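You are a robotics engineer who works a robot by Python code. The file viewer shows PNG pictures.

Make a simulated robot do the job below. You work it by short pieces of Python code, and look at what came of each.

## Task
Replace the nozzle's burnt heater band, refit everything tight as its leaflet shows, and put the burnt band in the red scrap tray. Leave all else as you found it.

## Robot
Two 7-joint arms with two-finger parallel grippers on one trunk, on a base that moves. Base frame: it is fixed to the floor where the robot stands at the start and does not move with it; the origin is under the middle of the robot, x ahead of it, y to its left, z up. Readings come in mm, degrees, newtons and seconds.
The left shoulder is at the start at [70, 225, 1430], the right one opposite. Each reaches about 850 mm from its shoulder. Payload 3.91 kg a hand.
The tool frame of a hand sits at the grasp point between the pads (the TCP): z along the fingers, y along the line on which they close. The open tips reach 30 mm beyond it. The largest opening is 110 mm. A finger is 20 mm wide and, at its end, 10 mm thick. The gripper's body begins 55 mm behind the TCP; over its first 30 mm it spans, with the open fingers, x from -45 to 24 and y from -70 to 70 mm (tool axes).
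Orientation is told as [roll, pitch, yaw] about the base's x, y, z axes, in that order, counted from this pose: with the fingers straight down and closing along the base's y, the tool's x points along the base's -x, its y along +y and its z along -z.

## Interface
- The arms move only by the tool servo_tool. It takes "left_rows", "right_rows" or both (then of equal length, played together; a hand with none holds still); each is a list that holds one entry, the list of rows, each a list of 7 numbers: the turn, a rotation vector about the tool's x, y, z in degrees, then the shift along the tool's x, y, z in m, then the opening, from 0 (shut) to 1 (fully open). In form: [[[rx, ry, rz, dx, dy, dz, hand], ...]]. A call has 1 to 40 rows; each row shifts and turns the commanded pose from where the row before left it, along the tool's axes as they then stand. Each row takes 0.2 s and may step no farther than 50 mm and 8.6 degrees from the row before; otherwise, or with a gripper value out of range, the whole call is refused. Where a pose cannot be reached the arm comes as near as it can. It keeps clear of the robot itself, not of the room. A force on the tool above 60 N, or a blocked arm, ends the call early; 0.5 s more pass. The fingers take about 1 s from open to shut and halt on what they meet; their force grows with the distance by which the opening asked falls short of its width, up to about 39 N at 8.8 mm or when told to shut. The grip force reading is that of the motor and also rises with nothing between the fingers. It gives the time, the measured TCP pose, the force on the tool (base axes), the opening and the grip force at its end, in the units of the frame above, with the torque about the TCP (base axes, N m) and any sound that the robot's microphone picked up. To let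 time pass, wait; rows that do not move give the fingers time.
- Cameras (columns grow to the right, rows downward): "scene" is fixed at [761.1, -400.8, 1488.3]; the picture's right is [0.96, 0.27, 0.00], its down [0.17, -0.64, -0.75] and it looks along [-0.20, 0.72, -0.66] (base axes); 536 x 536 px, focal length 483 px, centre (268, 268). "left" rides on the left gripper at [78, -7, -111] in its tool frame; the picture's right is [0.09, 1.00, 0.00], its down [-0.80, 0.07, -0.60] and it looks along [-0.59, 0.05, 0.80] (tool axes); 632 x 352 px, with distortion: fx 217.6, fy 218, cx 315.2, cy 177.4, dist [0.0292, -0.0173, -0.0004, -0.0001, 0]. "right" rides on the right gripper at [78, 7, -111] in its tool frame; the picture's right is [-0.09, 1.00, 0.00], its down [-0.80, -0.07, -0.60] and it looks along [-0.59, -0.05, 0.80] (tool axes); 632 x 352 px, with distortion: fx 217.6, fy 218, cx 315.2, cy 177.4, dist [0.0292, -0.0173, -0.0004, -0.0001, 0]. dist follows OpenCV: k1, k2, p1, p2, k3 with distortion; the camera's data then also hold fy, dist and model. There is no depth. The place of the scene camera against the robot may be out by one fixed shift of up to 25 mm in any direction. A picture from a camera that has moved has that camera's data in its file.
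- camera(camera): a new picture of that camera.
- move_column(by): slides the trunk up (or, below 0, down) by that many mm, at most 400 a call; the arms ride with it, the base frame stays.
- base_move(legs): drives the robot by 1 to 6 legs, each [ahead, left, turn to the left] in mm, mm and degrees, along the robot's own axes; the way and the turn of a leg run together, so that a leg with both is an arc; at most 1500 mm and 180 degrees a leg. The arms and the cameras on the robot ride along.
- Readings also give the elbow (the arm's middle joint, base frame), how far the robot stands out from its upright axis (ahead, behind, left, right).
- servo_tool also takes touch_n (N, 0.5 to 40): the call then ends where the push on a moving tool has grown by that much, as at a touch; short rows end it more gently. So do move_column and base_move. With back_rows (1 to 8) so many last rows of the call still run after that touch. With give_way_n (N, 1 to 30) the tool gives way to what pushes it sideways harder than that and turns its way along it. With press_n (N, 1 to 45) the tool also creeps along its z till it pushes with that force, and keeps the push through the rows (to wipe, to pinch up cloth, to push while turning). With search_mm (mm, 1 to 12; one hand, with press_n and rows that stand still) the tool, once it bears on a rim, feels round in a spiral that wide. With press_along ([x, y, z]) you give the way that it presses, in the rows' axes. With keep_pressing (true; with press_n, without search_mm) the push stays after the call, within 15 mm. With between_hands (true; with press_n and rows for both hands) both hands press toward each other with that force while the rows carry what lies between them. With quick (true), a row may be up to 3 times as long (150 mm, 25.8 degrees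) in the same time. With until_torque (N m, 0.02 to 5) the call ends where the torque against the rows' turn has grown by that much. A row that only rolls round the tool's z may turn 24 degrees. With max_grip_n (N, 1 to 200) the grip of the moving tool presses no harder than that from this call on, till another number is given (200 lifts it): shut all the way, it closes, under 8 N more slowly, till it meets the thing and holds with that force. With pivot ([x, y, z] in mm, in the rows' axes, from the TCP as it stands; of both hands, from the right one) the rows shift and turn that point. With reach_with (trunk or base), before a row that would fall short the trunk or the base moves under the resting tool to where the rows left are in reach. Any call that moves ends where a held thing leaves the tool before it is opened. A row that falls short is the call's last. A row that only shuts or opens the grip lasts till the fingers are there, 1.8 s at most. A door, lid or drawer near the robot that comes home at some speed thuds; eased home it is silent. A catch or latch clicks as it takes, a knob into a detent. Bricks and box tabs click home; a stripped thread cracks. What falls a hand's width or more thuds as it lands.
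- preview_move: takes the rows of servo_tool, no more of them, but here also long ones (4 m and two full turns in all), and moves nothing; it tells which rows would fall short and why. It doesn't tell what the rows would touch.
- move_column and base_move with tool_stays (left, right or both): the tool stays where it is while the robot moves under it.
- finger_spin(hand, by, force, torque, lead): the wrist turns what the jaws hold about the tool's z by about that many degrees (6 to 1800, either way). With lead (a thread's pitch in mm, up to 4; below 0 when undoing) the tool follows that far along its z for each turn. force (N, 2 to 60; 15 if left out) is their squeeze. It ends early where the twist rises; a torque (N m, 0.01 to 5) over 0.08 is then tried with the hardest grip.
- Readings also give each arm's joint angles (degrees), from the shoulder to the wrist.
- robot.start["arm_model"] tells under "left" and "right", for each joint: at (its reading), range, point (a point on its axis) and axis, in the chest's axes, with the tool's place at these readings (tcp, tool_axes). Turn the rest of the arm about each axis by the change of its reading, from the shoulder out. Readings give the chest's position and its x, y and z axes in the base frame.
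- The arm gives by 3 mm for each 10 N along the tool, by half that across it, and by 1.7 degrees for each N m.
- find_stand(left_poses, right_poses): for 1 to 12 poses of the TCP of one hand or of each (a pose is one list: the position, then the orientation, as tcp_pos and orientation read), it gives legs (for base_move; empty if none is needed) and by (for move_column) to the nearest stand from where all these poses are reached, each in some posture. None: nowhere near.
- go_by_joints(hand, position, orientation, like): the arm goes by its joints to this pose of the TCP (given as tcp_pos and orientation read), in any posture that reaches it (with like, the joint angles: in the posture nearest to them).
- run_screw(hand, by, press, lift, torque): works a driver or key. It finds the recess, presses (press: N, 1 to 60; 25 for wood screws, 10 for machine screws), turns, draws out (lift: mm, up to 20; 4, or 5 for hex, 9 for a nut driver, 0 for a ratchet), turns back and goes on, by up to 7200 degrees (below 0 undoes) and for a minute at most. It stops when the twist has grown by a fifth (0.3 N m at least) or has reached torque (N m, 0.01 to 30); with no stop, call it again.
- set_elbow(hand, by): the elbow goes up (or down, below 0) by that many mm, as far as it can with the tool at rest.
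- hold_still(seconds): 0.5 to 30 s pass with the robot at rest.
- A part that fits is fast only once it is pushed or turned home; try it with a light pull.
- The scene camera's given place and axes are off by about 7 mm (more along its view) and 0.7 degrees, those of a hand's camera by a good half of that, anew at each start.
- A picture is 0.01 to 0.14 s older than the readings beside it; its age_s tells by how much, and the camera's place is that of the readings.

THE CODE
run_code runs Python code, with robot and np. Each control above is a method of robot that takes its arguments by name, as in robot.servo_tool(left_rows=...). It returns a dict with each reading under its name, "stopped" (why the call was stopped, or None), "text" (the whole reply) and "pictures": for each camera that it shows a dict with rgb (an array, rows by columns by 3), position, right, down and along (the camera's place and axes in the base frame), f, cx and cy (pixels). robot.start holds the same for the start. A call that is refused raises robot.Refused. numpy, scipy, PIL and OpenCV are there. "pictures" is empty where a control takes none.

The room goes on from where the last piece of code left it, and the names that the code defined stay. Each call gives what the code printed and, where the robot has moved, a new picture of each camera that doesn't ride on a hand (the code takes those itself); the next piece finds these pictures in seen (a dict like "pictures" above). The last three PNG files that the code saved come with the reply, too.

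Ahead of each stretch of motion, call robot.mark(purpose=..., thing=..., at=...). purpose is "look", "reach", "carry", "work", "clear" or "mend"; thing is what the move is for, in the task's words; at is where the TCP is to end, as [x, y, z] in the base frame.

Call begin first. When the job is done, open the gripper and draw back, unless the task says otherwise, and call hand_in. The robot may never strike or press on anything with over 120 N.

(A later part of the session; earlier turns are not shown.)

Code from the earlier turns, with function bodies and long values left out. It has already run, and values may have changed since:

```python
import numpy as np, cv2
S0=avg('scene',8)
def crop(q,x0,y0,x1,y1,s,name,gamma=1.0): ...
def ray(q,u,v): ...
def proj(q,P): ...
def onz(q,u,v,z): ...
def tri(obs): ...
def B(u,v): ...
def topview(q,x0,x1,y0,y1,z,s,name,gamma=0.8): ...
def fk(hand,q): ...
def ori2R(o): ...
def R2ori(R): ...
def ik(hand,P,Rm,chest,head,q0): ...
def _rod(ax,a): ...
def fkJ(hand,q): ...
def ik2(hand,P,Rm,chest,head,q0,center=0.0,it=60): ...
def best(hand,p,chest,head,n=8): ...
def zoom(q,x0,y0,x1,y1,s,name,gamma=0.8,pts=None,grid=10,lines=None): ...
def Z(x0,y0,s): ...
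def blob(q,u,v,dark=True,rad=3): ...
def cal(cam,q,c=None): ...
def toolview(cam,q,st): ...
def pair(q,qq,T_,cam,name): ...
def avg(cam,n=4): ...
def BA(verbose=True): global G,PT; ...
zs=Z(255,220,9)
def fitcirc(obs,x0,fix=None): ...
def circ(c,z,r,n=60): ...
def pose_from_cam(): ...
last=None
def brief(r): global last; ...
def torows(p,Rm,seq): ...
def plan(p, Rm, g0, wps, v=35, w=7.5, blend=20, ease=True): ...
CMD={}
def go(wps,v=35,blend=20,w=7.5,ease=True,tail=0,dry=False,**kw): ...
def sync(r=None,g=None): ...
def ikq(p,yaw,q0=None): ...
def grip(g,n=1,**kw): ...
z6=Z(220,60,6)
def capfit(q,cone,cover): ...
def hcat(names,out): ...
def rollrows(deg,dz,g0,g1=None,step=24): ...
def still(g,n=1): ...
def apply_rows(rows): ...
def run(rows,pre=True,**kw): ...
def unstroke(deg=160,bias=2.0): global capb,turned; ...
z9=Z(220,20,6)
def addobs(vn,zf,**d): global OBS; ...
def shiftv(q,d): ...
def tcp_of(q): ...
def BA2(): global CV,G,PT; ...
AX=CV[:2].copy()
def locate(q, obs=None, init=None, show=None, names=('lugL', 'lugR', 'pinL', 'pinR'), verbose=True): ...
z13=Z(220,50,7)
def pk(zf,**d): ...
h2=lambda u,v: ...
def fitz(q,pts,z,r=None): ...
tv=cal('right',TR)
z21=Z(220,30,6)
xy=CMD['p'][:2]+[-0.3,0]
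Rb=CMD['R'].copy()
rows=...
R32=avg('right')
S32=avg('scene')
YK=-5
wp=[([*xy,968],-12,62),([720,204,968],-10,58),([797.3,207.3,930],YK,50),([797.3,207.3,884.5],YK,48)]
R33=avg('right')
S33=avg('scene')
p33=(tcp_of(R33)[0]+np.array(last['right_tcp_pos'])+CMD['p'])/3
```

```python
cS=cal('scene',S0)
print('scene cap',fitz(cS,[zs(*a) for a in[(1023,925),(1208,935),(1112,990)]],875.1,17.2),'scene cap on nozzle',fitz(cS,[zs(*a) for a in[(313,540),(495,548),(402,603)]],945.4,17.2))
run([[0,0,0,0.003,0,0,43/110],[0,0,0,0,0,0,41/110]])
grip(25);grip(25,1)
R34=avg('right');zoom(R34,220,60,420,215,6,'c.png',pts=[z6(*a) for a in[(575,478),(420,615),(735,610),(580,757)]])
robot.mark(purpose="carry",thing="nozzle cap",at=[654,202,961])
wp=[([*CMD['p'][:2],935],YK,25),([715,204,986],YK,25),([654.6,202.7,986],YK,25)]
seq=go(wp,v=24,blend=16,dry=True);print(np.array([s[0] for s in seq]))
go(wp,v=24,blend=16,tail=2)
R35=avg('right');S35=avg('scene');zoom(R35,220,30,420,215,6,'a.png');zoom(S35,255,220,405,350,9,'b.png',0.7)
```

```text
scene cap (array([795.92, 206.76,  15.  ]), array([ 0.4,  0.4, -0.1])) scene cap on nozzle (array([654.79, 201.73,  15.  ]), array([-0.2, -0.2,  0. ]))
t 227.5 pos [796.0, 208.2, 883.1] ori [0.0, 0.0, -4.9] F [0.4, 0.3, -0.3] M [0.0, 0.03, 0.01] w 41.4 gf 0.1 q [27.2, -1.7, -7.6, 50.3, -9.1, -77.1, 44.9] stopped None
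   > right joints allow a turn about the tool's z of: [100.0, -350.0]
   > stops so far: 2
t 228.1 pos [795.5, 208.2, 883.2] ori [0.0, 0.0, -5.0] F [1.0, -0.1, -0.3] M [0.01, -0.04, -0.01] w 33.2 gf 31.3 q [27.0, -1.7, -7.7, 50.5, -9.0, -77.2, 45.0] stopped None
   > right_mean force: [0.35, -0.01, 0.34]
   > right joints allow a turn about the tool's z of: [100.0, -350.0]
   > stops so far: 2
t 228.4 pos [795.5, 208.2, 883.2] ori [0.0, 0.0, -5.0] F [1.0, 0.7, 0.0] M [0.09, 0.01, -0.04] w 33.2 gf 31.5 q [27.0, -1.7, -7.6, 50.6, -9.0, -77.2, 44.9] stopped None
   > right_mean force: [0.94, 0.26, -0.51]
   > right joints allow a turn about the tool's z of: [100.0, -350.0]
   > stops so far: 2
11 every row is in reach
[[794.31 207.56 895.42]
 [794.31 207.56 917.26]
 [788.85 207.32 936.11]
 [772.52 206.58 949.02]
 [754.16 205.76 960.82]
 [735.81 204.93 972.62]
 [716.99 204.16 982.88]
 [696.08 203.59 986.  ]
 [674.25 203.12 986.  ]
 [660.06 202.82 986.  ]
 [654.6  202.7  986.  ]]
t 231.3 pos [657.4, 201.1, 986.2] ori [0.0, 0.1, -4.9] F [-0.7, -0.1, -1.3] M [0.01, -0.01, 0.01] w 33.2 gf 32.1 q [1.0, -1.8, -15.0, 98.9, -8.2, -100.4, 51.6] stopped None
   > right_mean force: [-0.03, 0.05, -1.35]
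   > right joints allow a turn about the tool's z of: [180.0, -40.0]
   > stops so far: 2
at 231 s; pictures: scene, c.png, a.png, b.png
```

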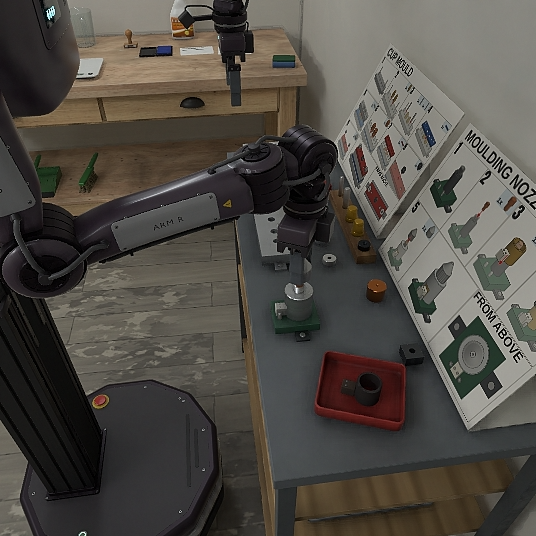

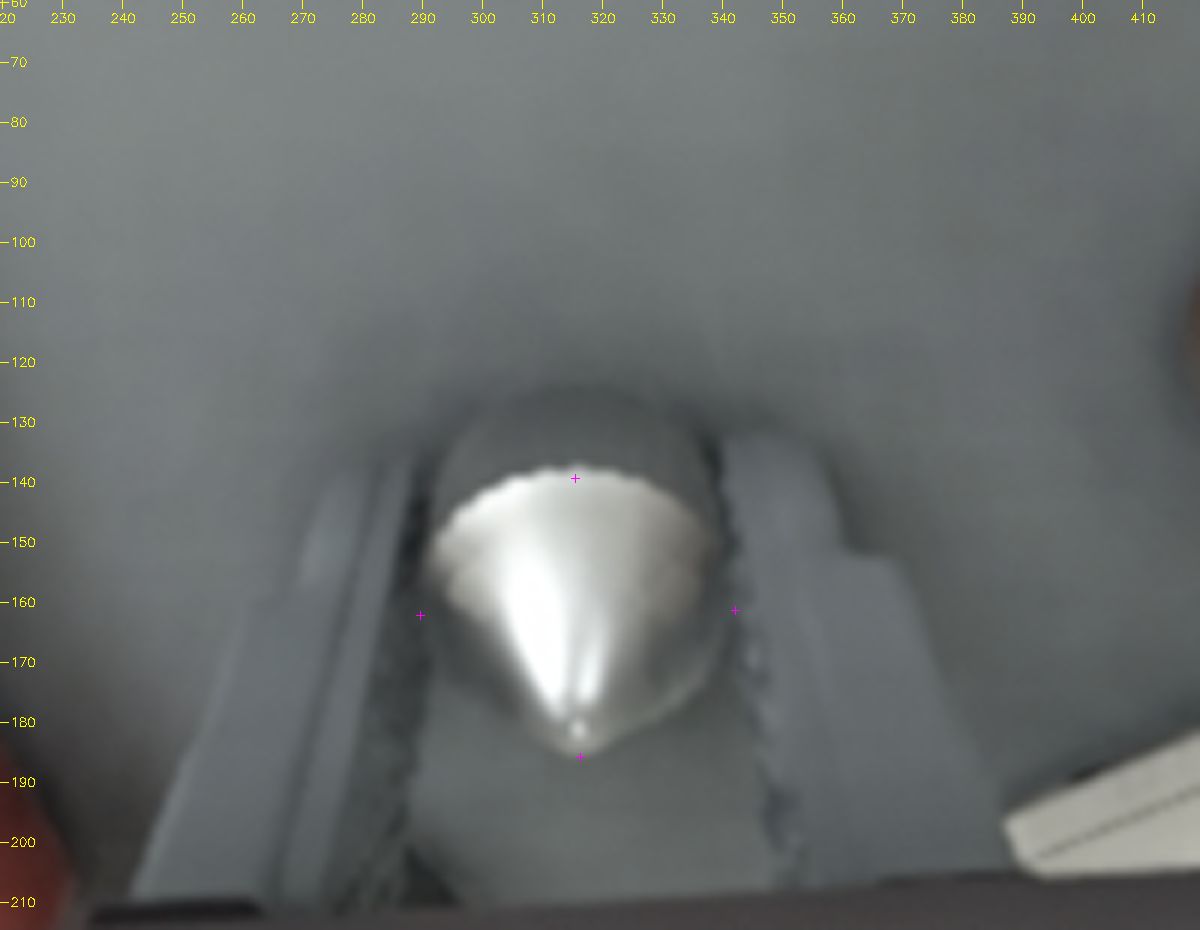

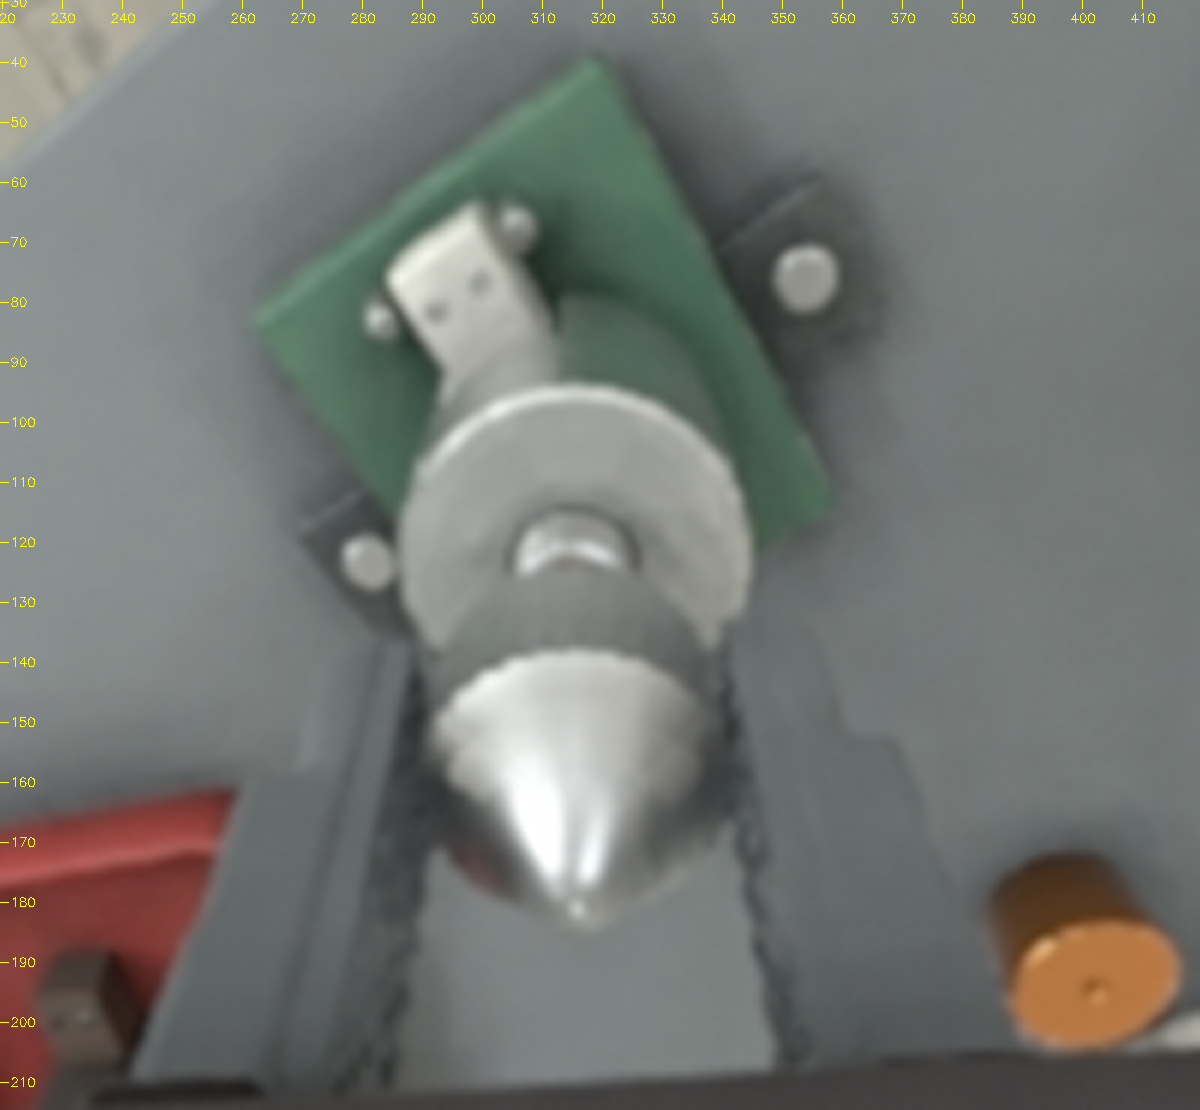

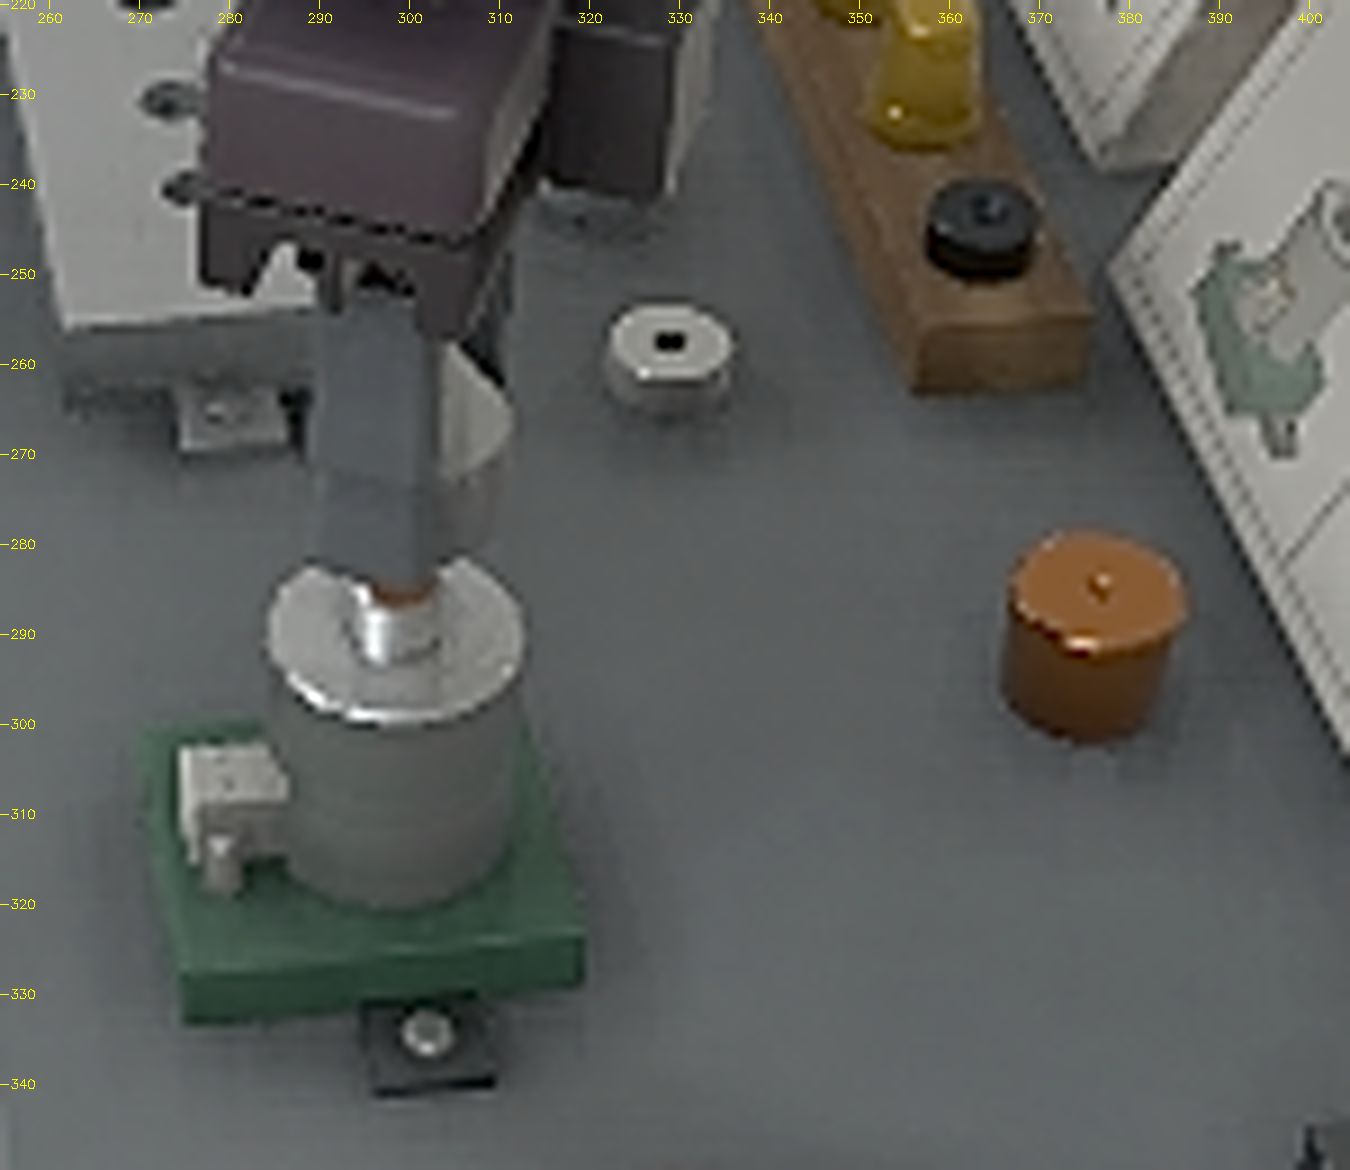

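```python
p,Rm=locate(R35,obs=pk(z21,lugL=(806,278),lugR=(368,562),pinL=(516,226),pinR=(380,321),gFR=(252,319),gBL=(838,510)),names=())
c=fitz(tv,[z21(*a) for a in[(575,648),(495,668),(657,665)]],883.7-875.1,17.2)[0];print('cap in tool',c)
capw=p+Rm@np.array([c[0],c[1],33]);print('cap bottom',capw,'err',AX-capw[:2])
print('cover now',fitz(R35['true'],[z21(*a) for a in[(576,383),(398,560),(754,555),(455,433),(700,430)]],920.8,24.8))
```

```text
true tcp [656.08 201.72 986.15] [ 0.02  0.1  -4.99] shift [ 0.87 -0.65 -0.13] res px {'lugL': [0.0, 0.2], 'lugR': [0.2, 0.0], 'pinL': [0.3, -0.3], 'pinR': [0.1, 0.2], 'gFR': [-0.5, 0.3], 'gBL': [-0.5, -1.4]}
cap in tool [ 0.37  0.22 15.  ]
cap bottom [655.68 201.98 953.15] err [-1.39 -0.03]
cover now (array([653.92, 202.27,  15.  ]), array([ 0.1,  0.4,  0.1, -0.2,  0.1]))
at 231 s; pictures: none, as the robot has not moved
```

```python
go([([653.9,202.7,976],YK,25)],v=5,ease=False,tail=1)
R36=avg('right');zoom(R36,220,30,420,215,6,'a.png')
```

```text
t 232.4 pos [654.9, 200.9, 975.0] ori [0.0, 0.1, -4.9] F [0.5, 0.2, -1.3] M [0.0, 0.03, 0.01] w 33.2 gf 31.9 q [0.6, -1.5, -15.5, 97.8, -8.0, -98.7, 52.0] stopped None
   > right joints allow a turn about the tool's z of: [180.0, -40.0]
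   > stops so far: 2
at 232 s; pictures: scene, a.png
```

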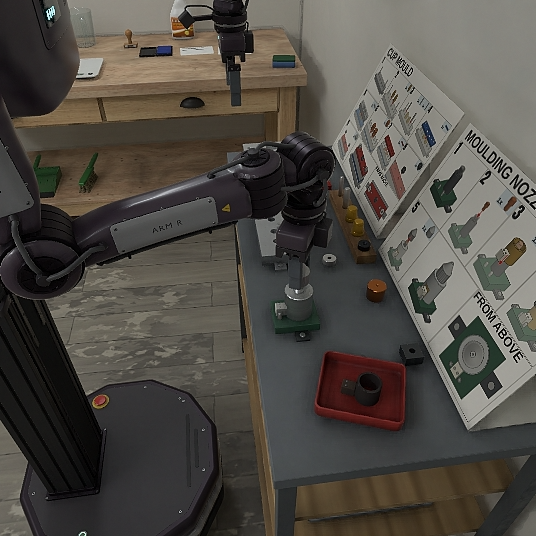

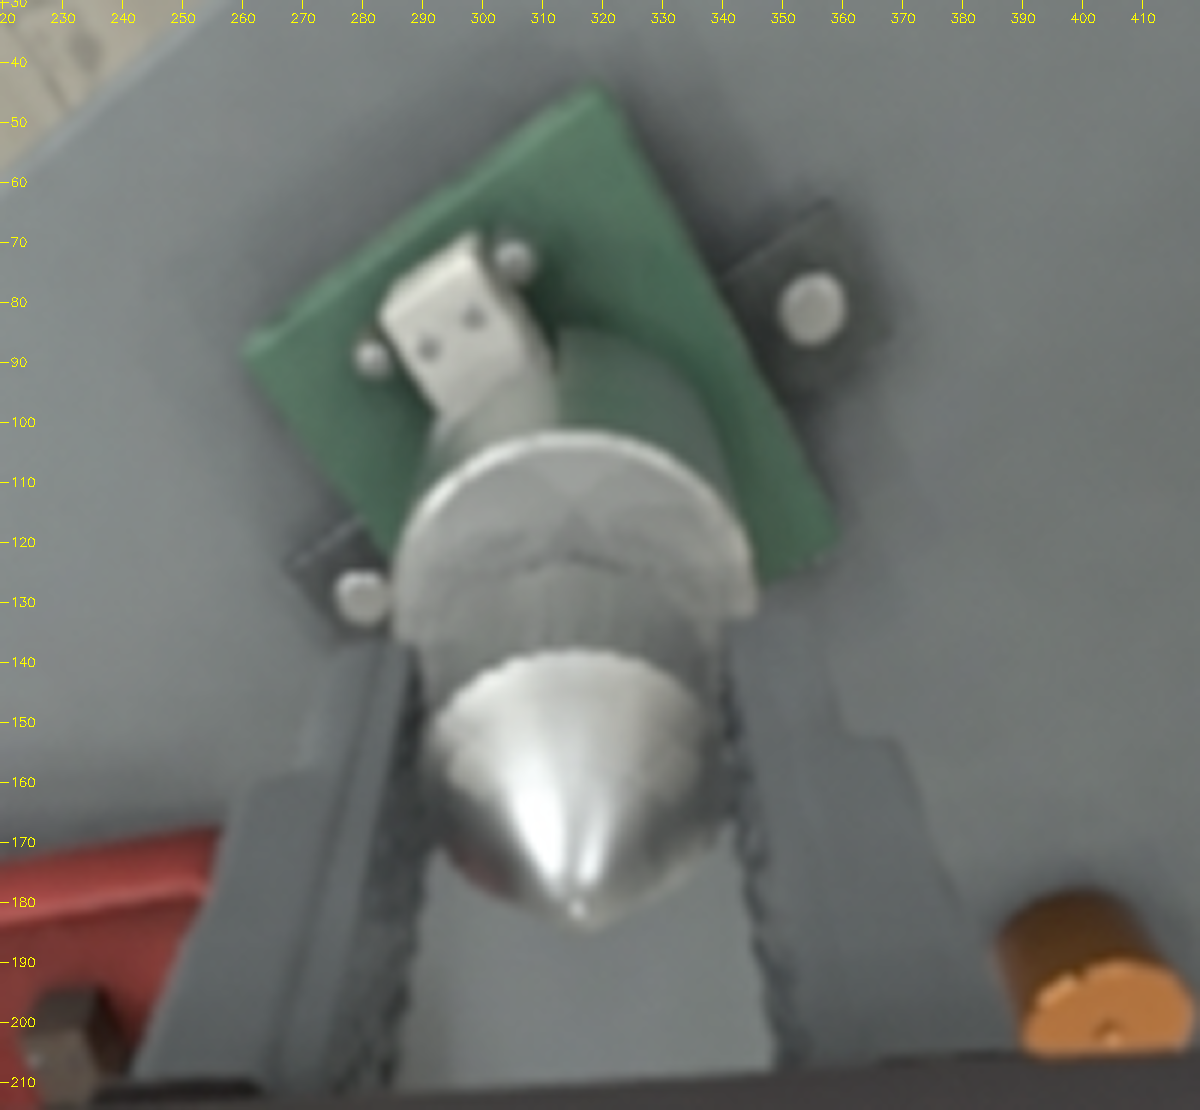

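```python
p,Rm=locate(R36,obs=pk(z21,lugL=(812,309),lugR=(363,598),pinL=(514,260),pinR=(371,356),gFR=(238,351),gBL=(843,545)),names=())
capw=p+Rm@np.array([c[0],c[1],33]);e=AX-capw[:2];print('cap bottom',capw,'err',e)
if np.linalg.norm(e)<1.6:
    xy=CMD['p'][:2]+0.7*e;Rb=CMD['R'].copy()
    rows=torows(CMD['p'],CMD['R'],[(np.array([*xy,974.5]),CMD['R'],25)])+[[0,0,0,0,0,0.002,25/110]]*4+[[0,0,0,0,0,0.001,25/110]]*10
    r=run(rows,touch_n=4)
    R37=avg('right');zoom(R37,220,30,420,215,6,'a.png')
```

```text
true tcp [653.64 202.27 975.27] [ 0.05  0.03 -4.97] shift [ 1.59 -0.98  0.4 ] res px {'lugL': [0.1, 0.3], 'lugR': [-0.2, -0.1], 'pinL': [0.1, -0.3], 'pinR': [0.2, 0.3], 'gFR': [-0.3, 0.6], 'gBL': [-0.1, -1.1]}
cap bottom [653.28 202.55 942.27] err [ 1.01 -0.6 ]
t 235.5 pos [654.4, 200.7, 961.1] ori [0.0, 0.1, -4.9] F [-0.4, 2.9, -0.4] M [0.02, 0.04, -0.03] w 33.2 gf 31.4 q [0.5, -1.2, -15.5, 95.7, -7.9, -96.4, 51.8] stopped stopped in row 13 (right hand): the force on the tool changed by as much as was asked; the commanded pose now lies on the row's line, as far along as the tool got
   > right joints allow a turn about the tool's z of: [180.0, -50.0]
   > stops so far: 2
   > stopped in row 13 (right hand): the force on the tool changed by as much as was asked; the commanded pose now lies on the row's line, as far along as the tool got
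at 236 s; pictures: scene, a.png
```

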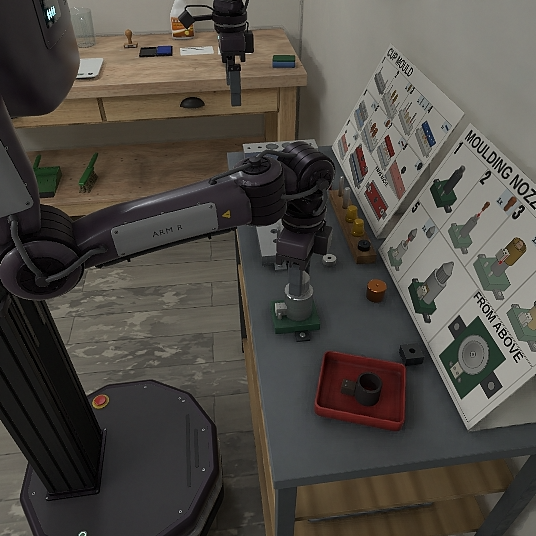

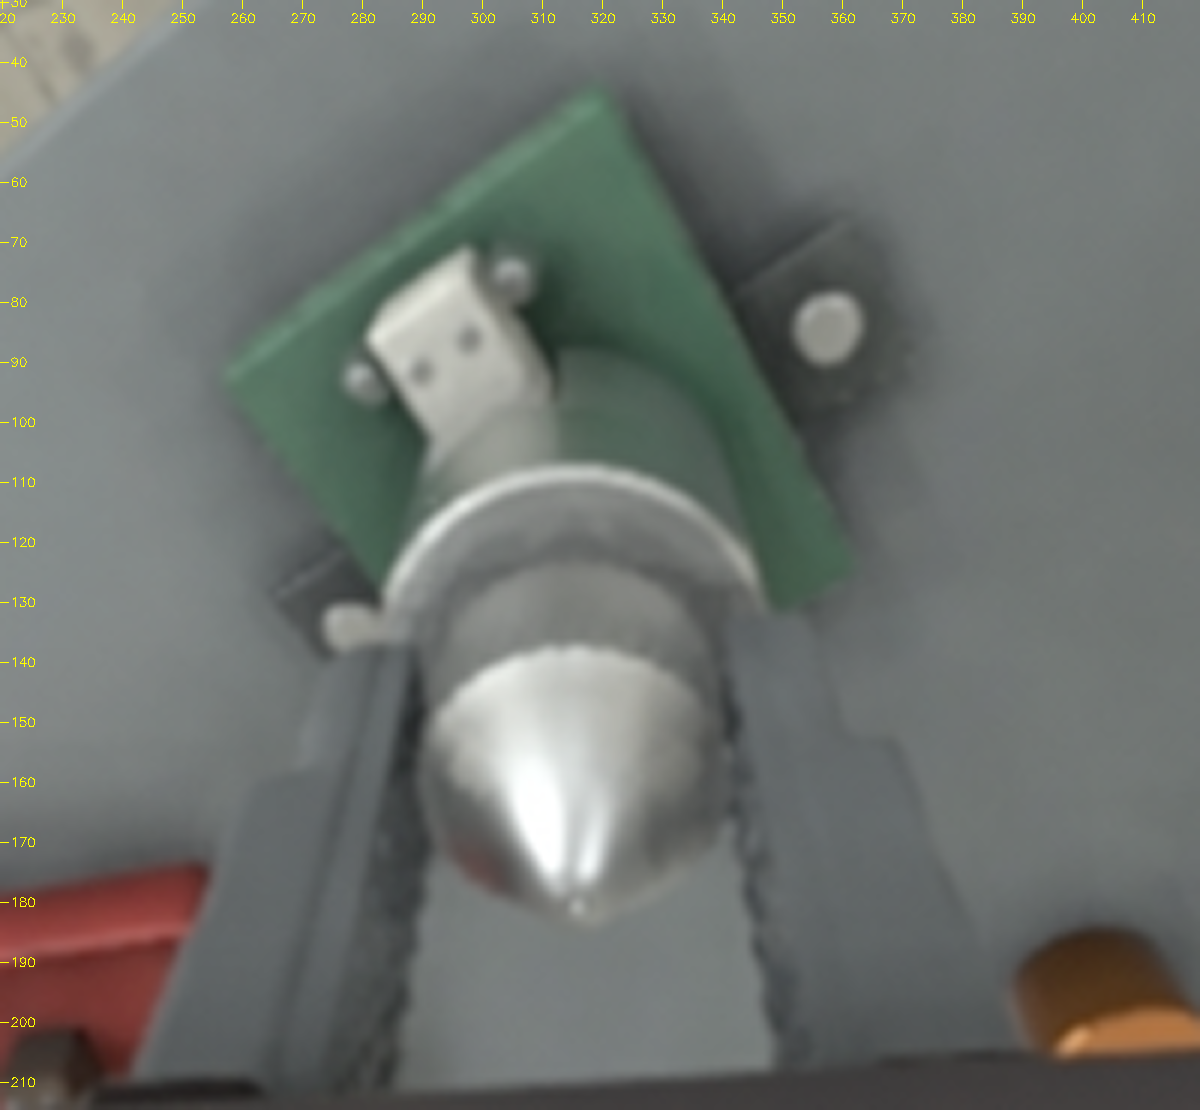

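```python
CMD.update(p=np.array([*xy,961.2]),R=Rb,g=25);print(xy)
robot.mark(purpose="work",thing="nozzle cap",at=[654,202,955])
rows=[[0,0,0,0,0.0004,0.0008,25/110]]+rollrows(168,-0.7,25,step=16)+still(25,3)
r=run(rows,until_torque=0.15)
R38=avg('right');zoom(R38,220,30,420,215,6,'a.png');print(CMD['p'],R2ori(CMD['R']))
```

```text
[654.61 202.28]
t 238.8 pos [655.1, 200.9, 960.1] ori [0.0, 0.1, -173.2] F [-1.1, 3.0, -1.6] M [0.02, -0.06, 0.03] w 33.2 gf 31.6 q [10.8, 4.0, -36.7, 87.4, 70.2, -100.1, 162.7] stopped None
   > right_mean force: [-0.66, 3.29, -1.77]
   > right joints allow a turn about the tool's z of: [20.0, -230.0]
   > stops so far: 2
[654.64 202.68 959.7 ] [   0.    0. -173.]
at 239 s; pictures: scene, a.png
```

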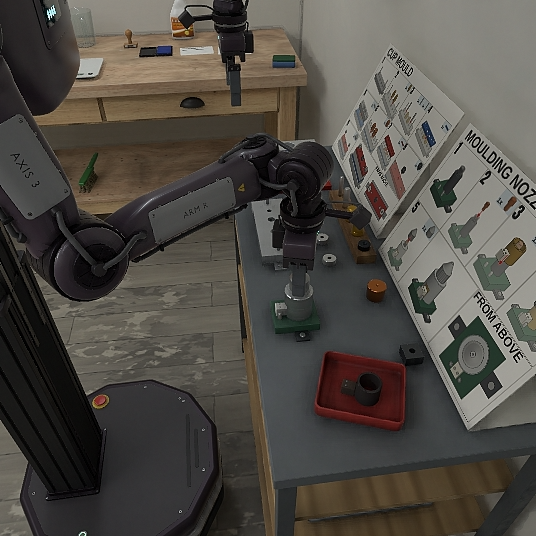

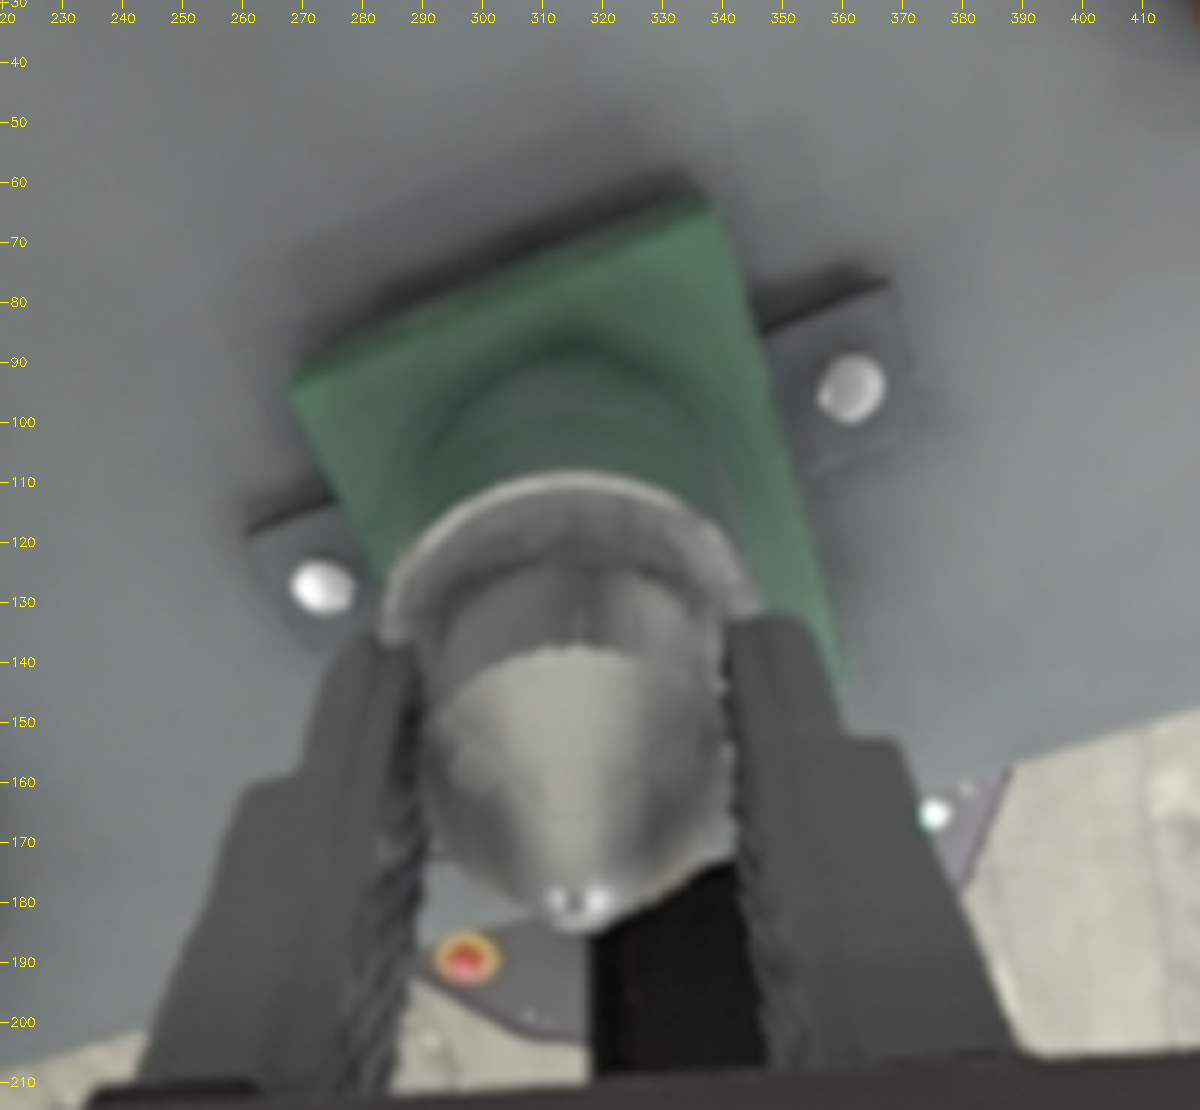

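```python
TT=168
def stroke(deg=183,dy=0.0):
    global TT
    zs_=max(CMD['p'][2],955.5)
    rows=still(43)+rollrows(-deg,zs_-CMD['p'][2],43,step=21)+still(25)
    if dy:
        d=CMD['R'].T@np.array([0,dy,0])/1000;rows[0]=[0,0,0,*map(float,d),43/110];rows=[rows[0]]+still(43)+rows[1:]
    r=run(rows)
    if r['stopped']:return r
    r=run(rollrows(deg,-1.5*deg/360,25,step=19)+still(25,2),until_torque=0.15)
    if not r['stopped']:TT+=deg
    print('turned',TT,'cmd',CMD['p']);return r
r=stroke(dy=0.4)
if not r['stopped']:r=stroke()
R39=avg('right');S39=avg('scene');zoom(R39,220,30,420,215,6,'a.png');zoom(S39,255,220,405,350,9,'b.png',0.7)
```

```text
t 243.0 pos [655.9, 202.2, 959.1] ori [0.0, 0.3, 10.1] F [-0.5, 0.0, -0.5] M [-0.03, -0.05, -0.02] w 33.2 gf 31.4 q [0.6, -1.3, -15.3, 95.1, -8.3, -96.1, 37.1] stopped None
   > right joints allow a turn about the tool's z of: [200.0, -50.0]
   > stops so far: 2
t 245.7 pos [655.1, 201.2, 957.9] ori [0.0, 0.3, -173.2] F [2.9, 0.3, -0.1] M [0.0, 0.02, -0.01] w 33.2 gf 30.9 q [10.7, 3.7, -36.7, 87.1, 70.4, -99.6, 162.5] stopped None
   > right_mean force: [1.17, 1.04, -0.08]
   > right joints allow a turn about the tool's z of: [20.0, -230.0]
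   > stops so far: 2
turned 351 cmd [654.64 203.08 958.94]
t 249.7 pos [653.9, 201.3, 957.3] ori [0.1, 0.1, 9.7] F [-0.1, -1.1, 0.5] M [-0.01, 0.04, 0.0] w 33.1 gf 30.7 q [0.6, -1.1, -15.7, 95.1, -8.1, -96.0, 37.5] stopped None
   > right joints allow a turn about the tool's z of: [200.0, -50.0]
   > stops so far: 2
t 252.4 pos [656.2, 202.2, 957.3] ori [-0.1, 0.1, -173.2] F [2.9, 2.1, -0.2] M [0.04, 0.01, 0.04] w 33.0 gf 38.2 q [10.4, 3.2, -36.0, 86.9, 69.8, -99.1, 162.5] stopped None
   > right_mean force: [2.39, 1.29, -0.02]
   > right joints allow a turn about the tool's z of: [20.0, -240.0]
   > stops so far: 2
turned 534 cmd [654.64 203.08 958.18]
at 252 s; pictures: scene, a.png, b.png
```

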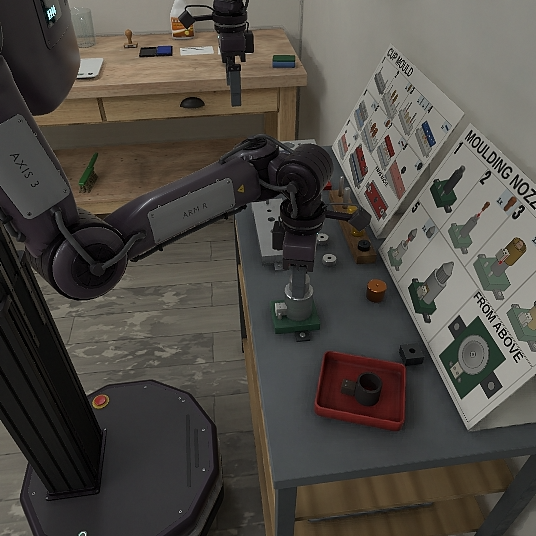

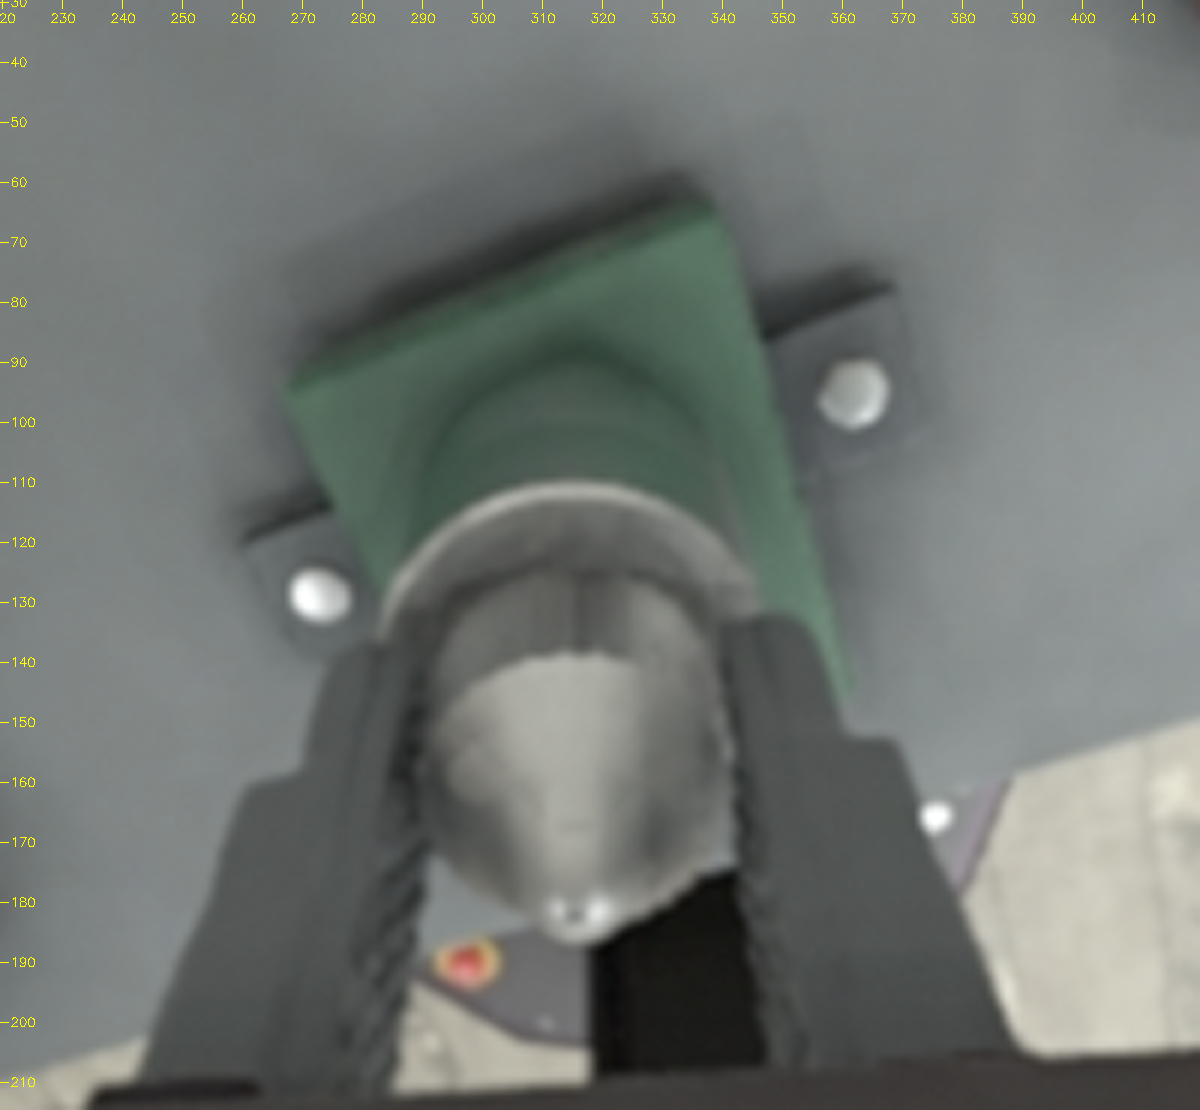

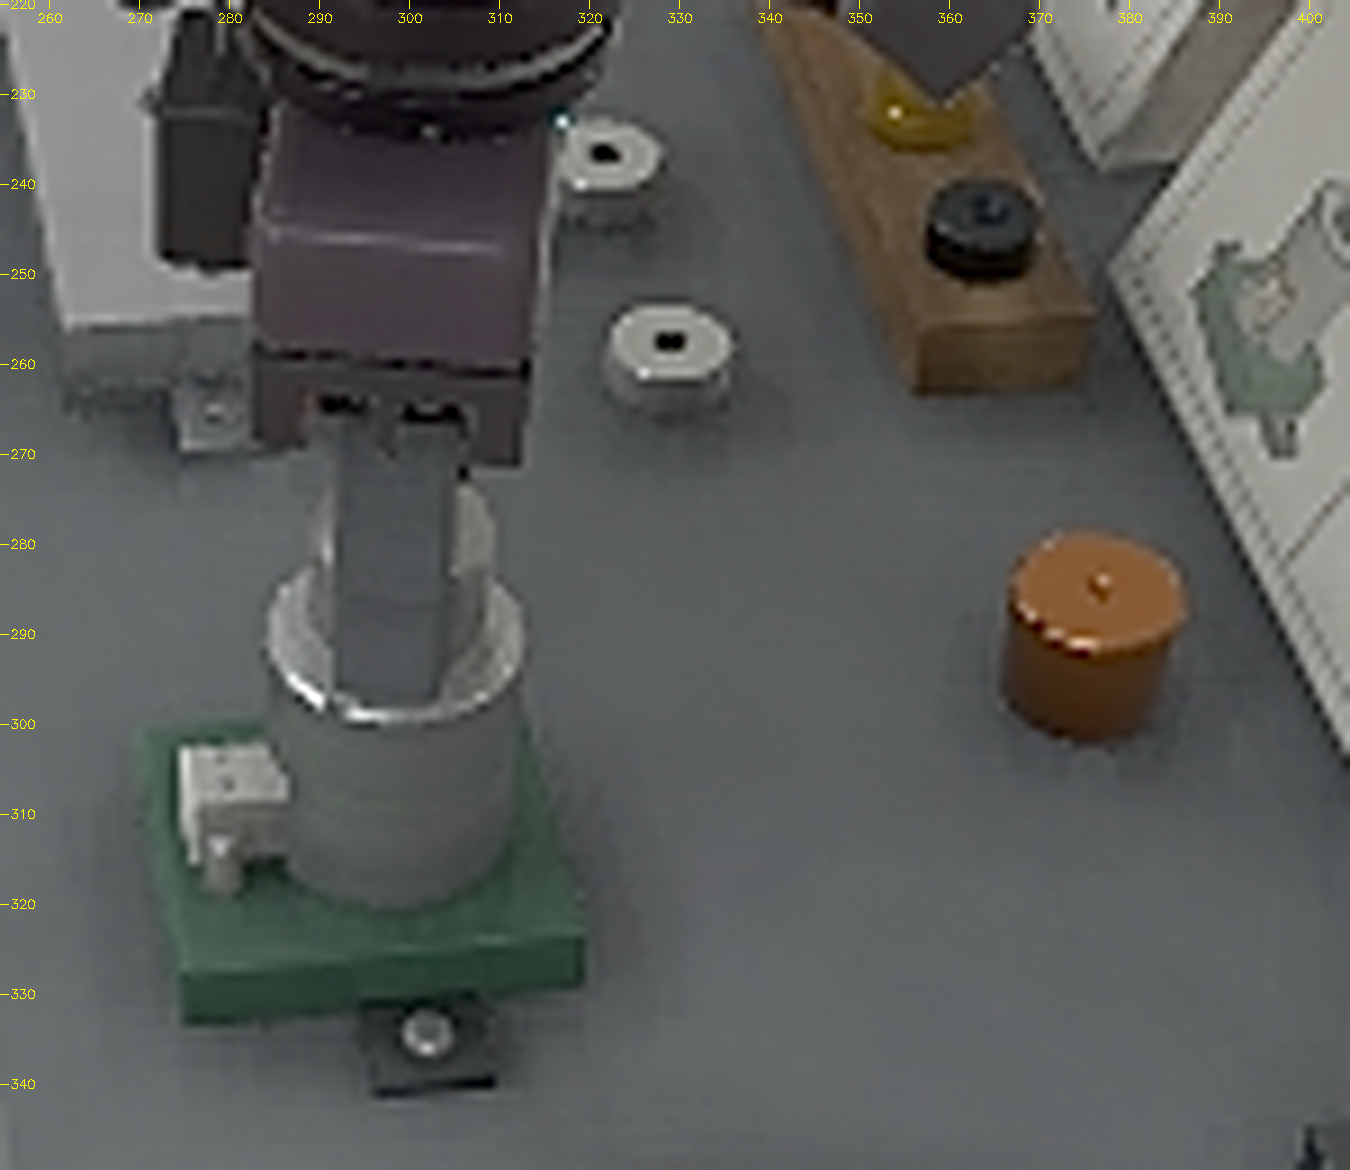

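```python
for i in range(4):
    r=stroke()
    if r['stopped']:break
R40=avg('right');zoom(R40,220,30,420,215,6,'a.png')
```

```text
t 256.4 pos [653.8, 201.2, 959.6] ori [0.2, 0.1, 10.2] F [-1.2, 3.1, 0.3] M [0.04, -0.01, 0.0] w 33.0 gf 38.8 q [0.4, -1.3, -15.0, 95.2, -9.2, -95.8, 37.6] stopped None
   > right joints allow a turn about the tool's z of: [200.0, -50.0]
   > stops so far: 2
t 259.1 pos [655.5, 201.6, 957.6] ori [-0.1, 0.1, -173.1] F [0.8, 0.9, 3.0] M [-0.03, -0.03, 0.0] w 33.1 gf 38.3 q [10.1, 3.1, -35.5, 87.1, 68.3, -99.0, 163.4] stopped None
   > right_mean force: [-0.01, 0.89, 2.49]
   > right joints allow a turn about the tool's z of: [20.0, -240.0]
   > stops so far: 2
turned 717 cmd [654.64 203.08 957.41]
t 263.0 pos [655.2, 201.5, 957.4] ori [0.2, 0.1, 10.2] F [-0.7, 2.7, -0.3] M [0.05, 0.06, 0.04] w 32.4 gf 31.6 q [0.4, -1.6, -14.5, 95.0, -10.5, -95.7, 38.5] stopped None
   > right joints allow a turn about the tool's z of: [200.0, -60.0]
   > stops so far: 2
t 265.8 pos [654.5, 202.1, 957.6] ori [0.0, 0.1, -173.1] F [0.1, 0.5, 2.4] M [0.01, 0.0, -0.01] w 32.7 gf 31.1 q [10.2, 3.0, -35.6, 86.9, 68.9, -98.8, 163.1] stopped None
   > right_mean force: [0.17, 1.12, 2.88]
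   > right joints allow a turn about the tool's z of: [20.0, -240.0]
   > stops so far: 2
turned 900 cmd [654.64 203.08 956.65]
t 269.5 pos [654.9, 201.5, 955.5] ori [0.0, 0.0, 9.7] F [-0.5, -0.7, 0.8] M [0.0, 0.05, -0.03] w 32.7 gf 31.3 q [0.6, -1.3, -15.0, 94.7, -10.1, -95.6, 38.8] stopped None
   > right joints allow a turn about the tool's z of: [200.0, -60.0]
   > stops so far: 2
t 272.2 pos [654.4, 200.4, 955.1] ori [0.0, 0.2, -173.4] F [2.1, 1.3, -0.4] M [0.34, 0.21, 0.0] w 32.7 gf 30.9 q [10.0, 2.8, -35.3, 86.8, 69.0, -98.4, 162.8] stopped None
   > right_mean force: [0.39, 3.3, 0.37]
   > right joints allow a turn about the tool's z of: [20.0, -240.0]
   > stops so far: 2
turned 1083 cmd [654.64 203.08 955.89]
t 276.2 pos [654.8, 202.3, 954.7] ori [0.1, -0.1, 10.0] F [-0.8, 2.0, 0.3] M [-0.02, -0.02, 0.02] w 33.1 gf 31.8 q [0.3, -1.3, -14.8, 95.0, -10.2, -95.3, 38.6] stopped None
   > right joints allow a turn about the tool's z of: [200.0, -60.0]
   > stops so far: 2
t 278.9 pos [653.5, 202.2, 955.2] ori [0.0, 0.2, -173.2] F [0.6, 2.6, -0.4] M [0.2, -0.04, 0.01] w 32.6 gf 30.9 q [9.6, 2.6, -34.9, 86.9, 68.2, -98.0, 163.1] stopped None
   > right_mean force: [-0.45, 1.97, 0.04]
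   > right joints allow a turn about the tool's z of: [20.0, -320.0]
   > stops so far: 2
turned 1266 cmd [654.64 203.08 955.13]
at 279 s; pictures: scene, a.png
```

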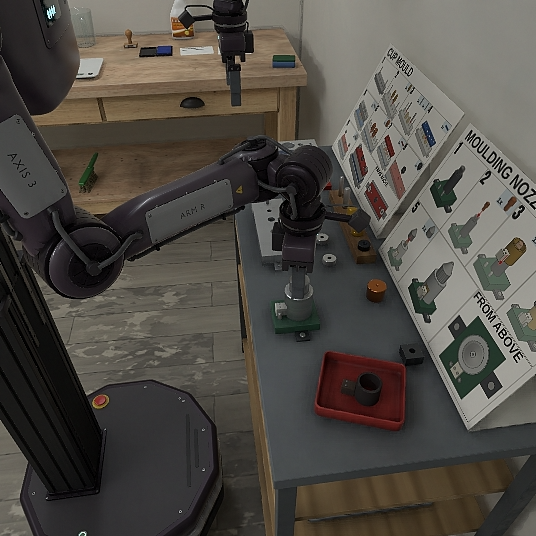

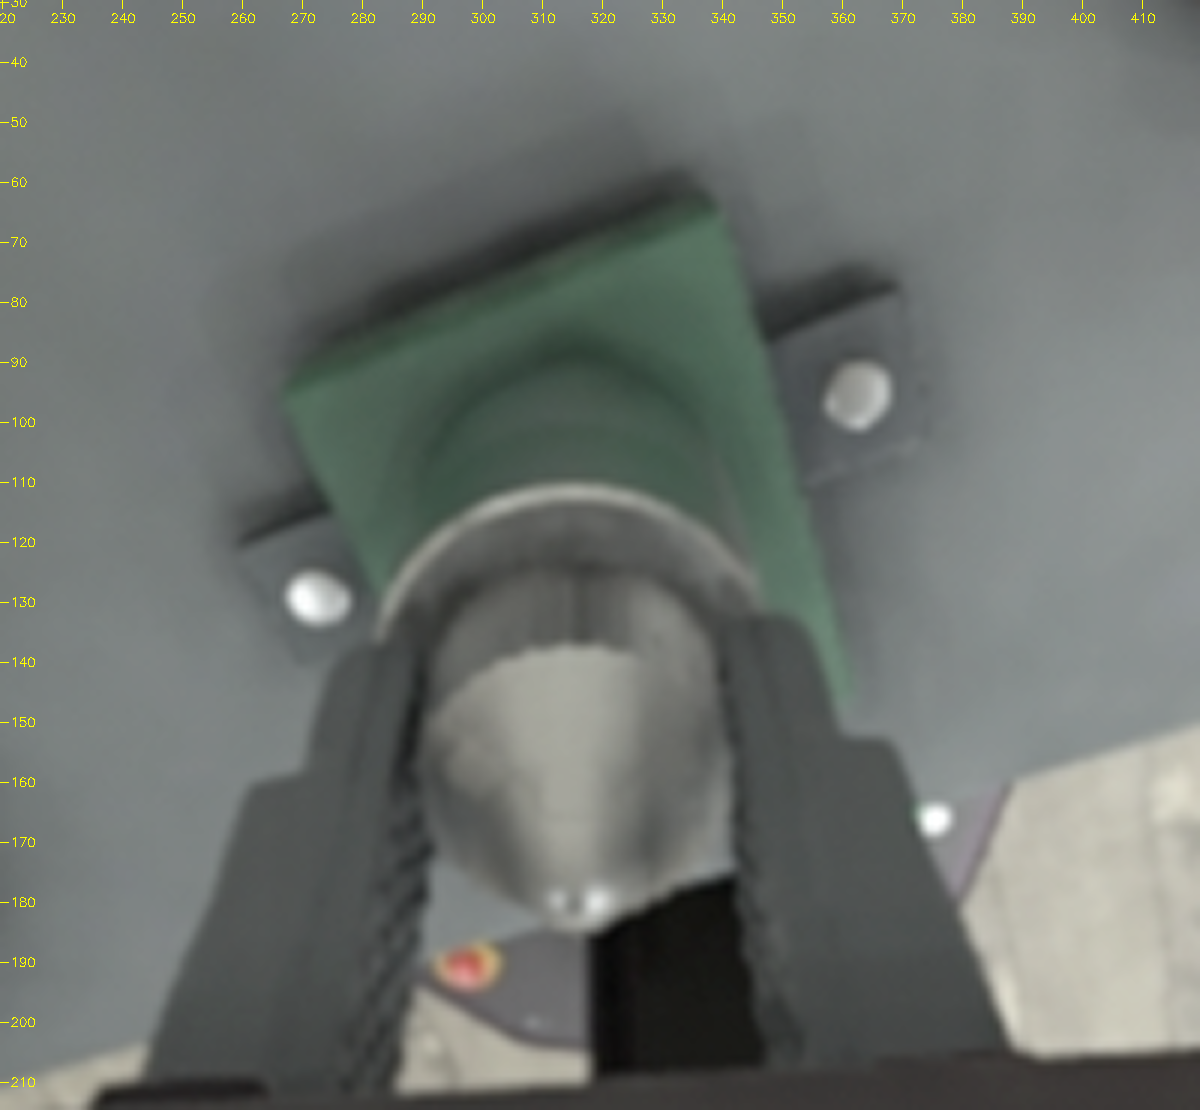

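```python
def stroke2(deg=183):
    global TT
    r=run(still(43)+rollrows(-deg,955.5-CMD['p'][2],43,step=21)+still(25))
    if r['stopped']:return r
    r=run(rollrows(deg,-1.5*deg/360,25,step=9)+still(25,2),until_torque=0.12)
    if not r['stopped']:TT+=deg
    print('turned',TT,'cmd',CMD['p']);return r
for i in range(3):
    r=stroke2()
    if r['stopped']:break
R41=avg('right');S41=avg('scene');zoom(R41,220,30,420,215,6,'a.png');zoom(S41,255,220,405,350,9,'b.png',0.7)
```

```text
t 282.7 pos [653.4, 202.2, 954.9] ori [-0.2, 0.0, 9.9] F [0.0, -1.0, 0.7] M [-0.04, 0.0, 0.03] w 32.9 gf 32.4 q [0.6, -1.1, -15.1, 94.5, -11.1, -95.2, 39.9] stopped None
   > right joints allow a turn about the tool's z of: [200.0, -60.0]
   > stops so far: 2
t 287.7 pos [654.3, 202.1, 953.4] ori [0.0, 0.2, -169.7] F [-0.7, 0.6, -0.2] M [0.21, -0.13, -0.15] w 32.6 gf 31.0 q [9.5, 2.4, -34.6, 86.8, 67.1, -97.7, 160.4] stopped stopped in row 23 (right hand): the torque grew by the amount asked; the commanded pose is now the measured one
   > right joints allow a turn about the tool's z of: [20.0, -320.0]
   > stops so far: 2
   > stopped in row 23 (right hand): the torque grew by the amount asked; the commanded pose is now the measured one
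turned 1266 cmd [654.3 202.1 953.4]
at 288 s; pictures: scene, a.png, b.png
```

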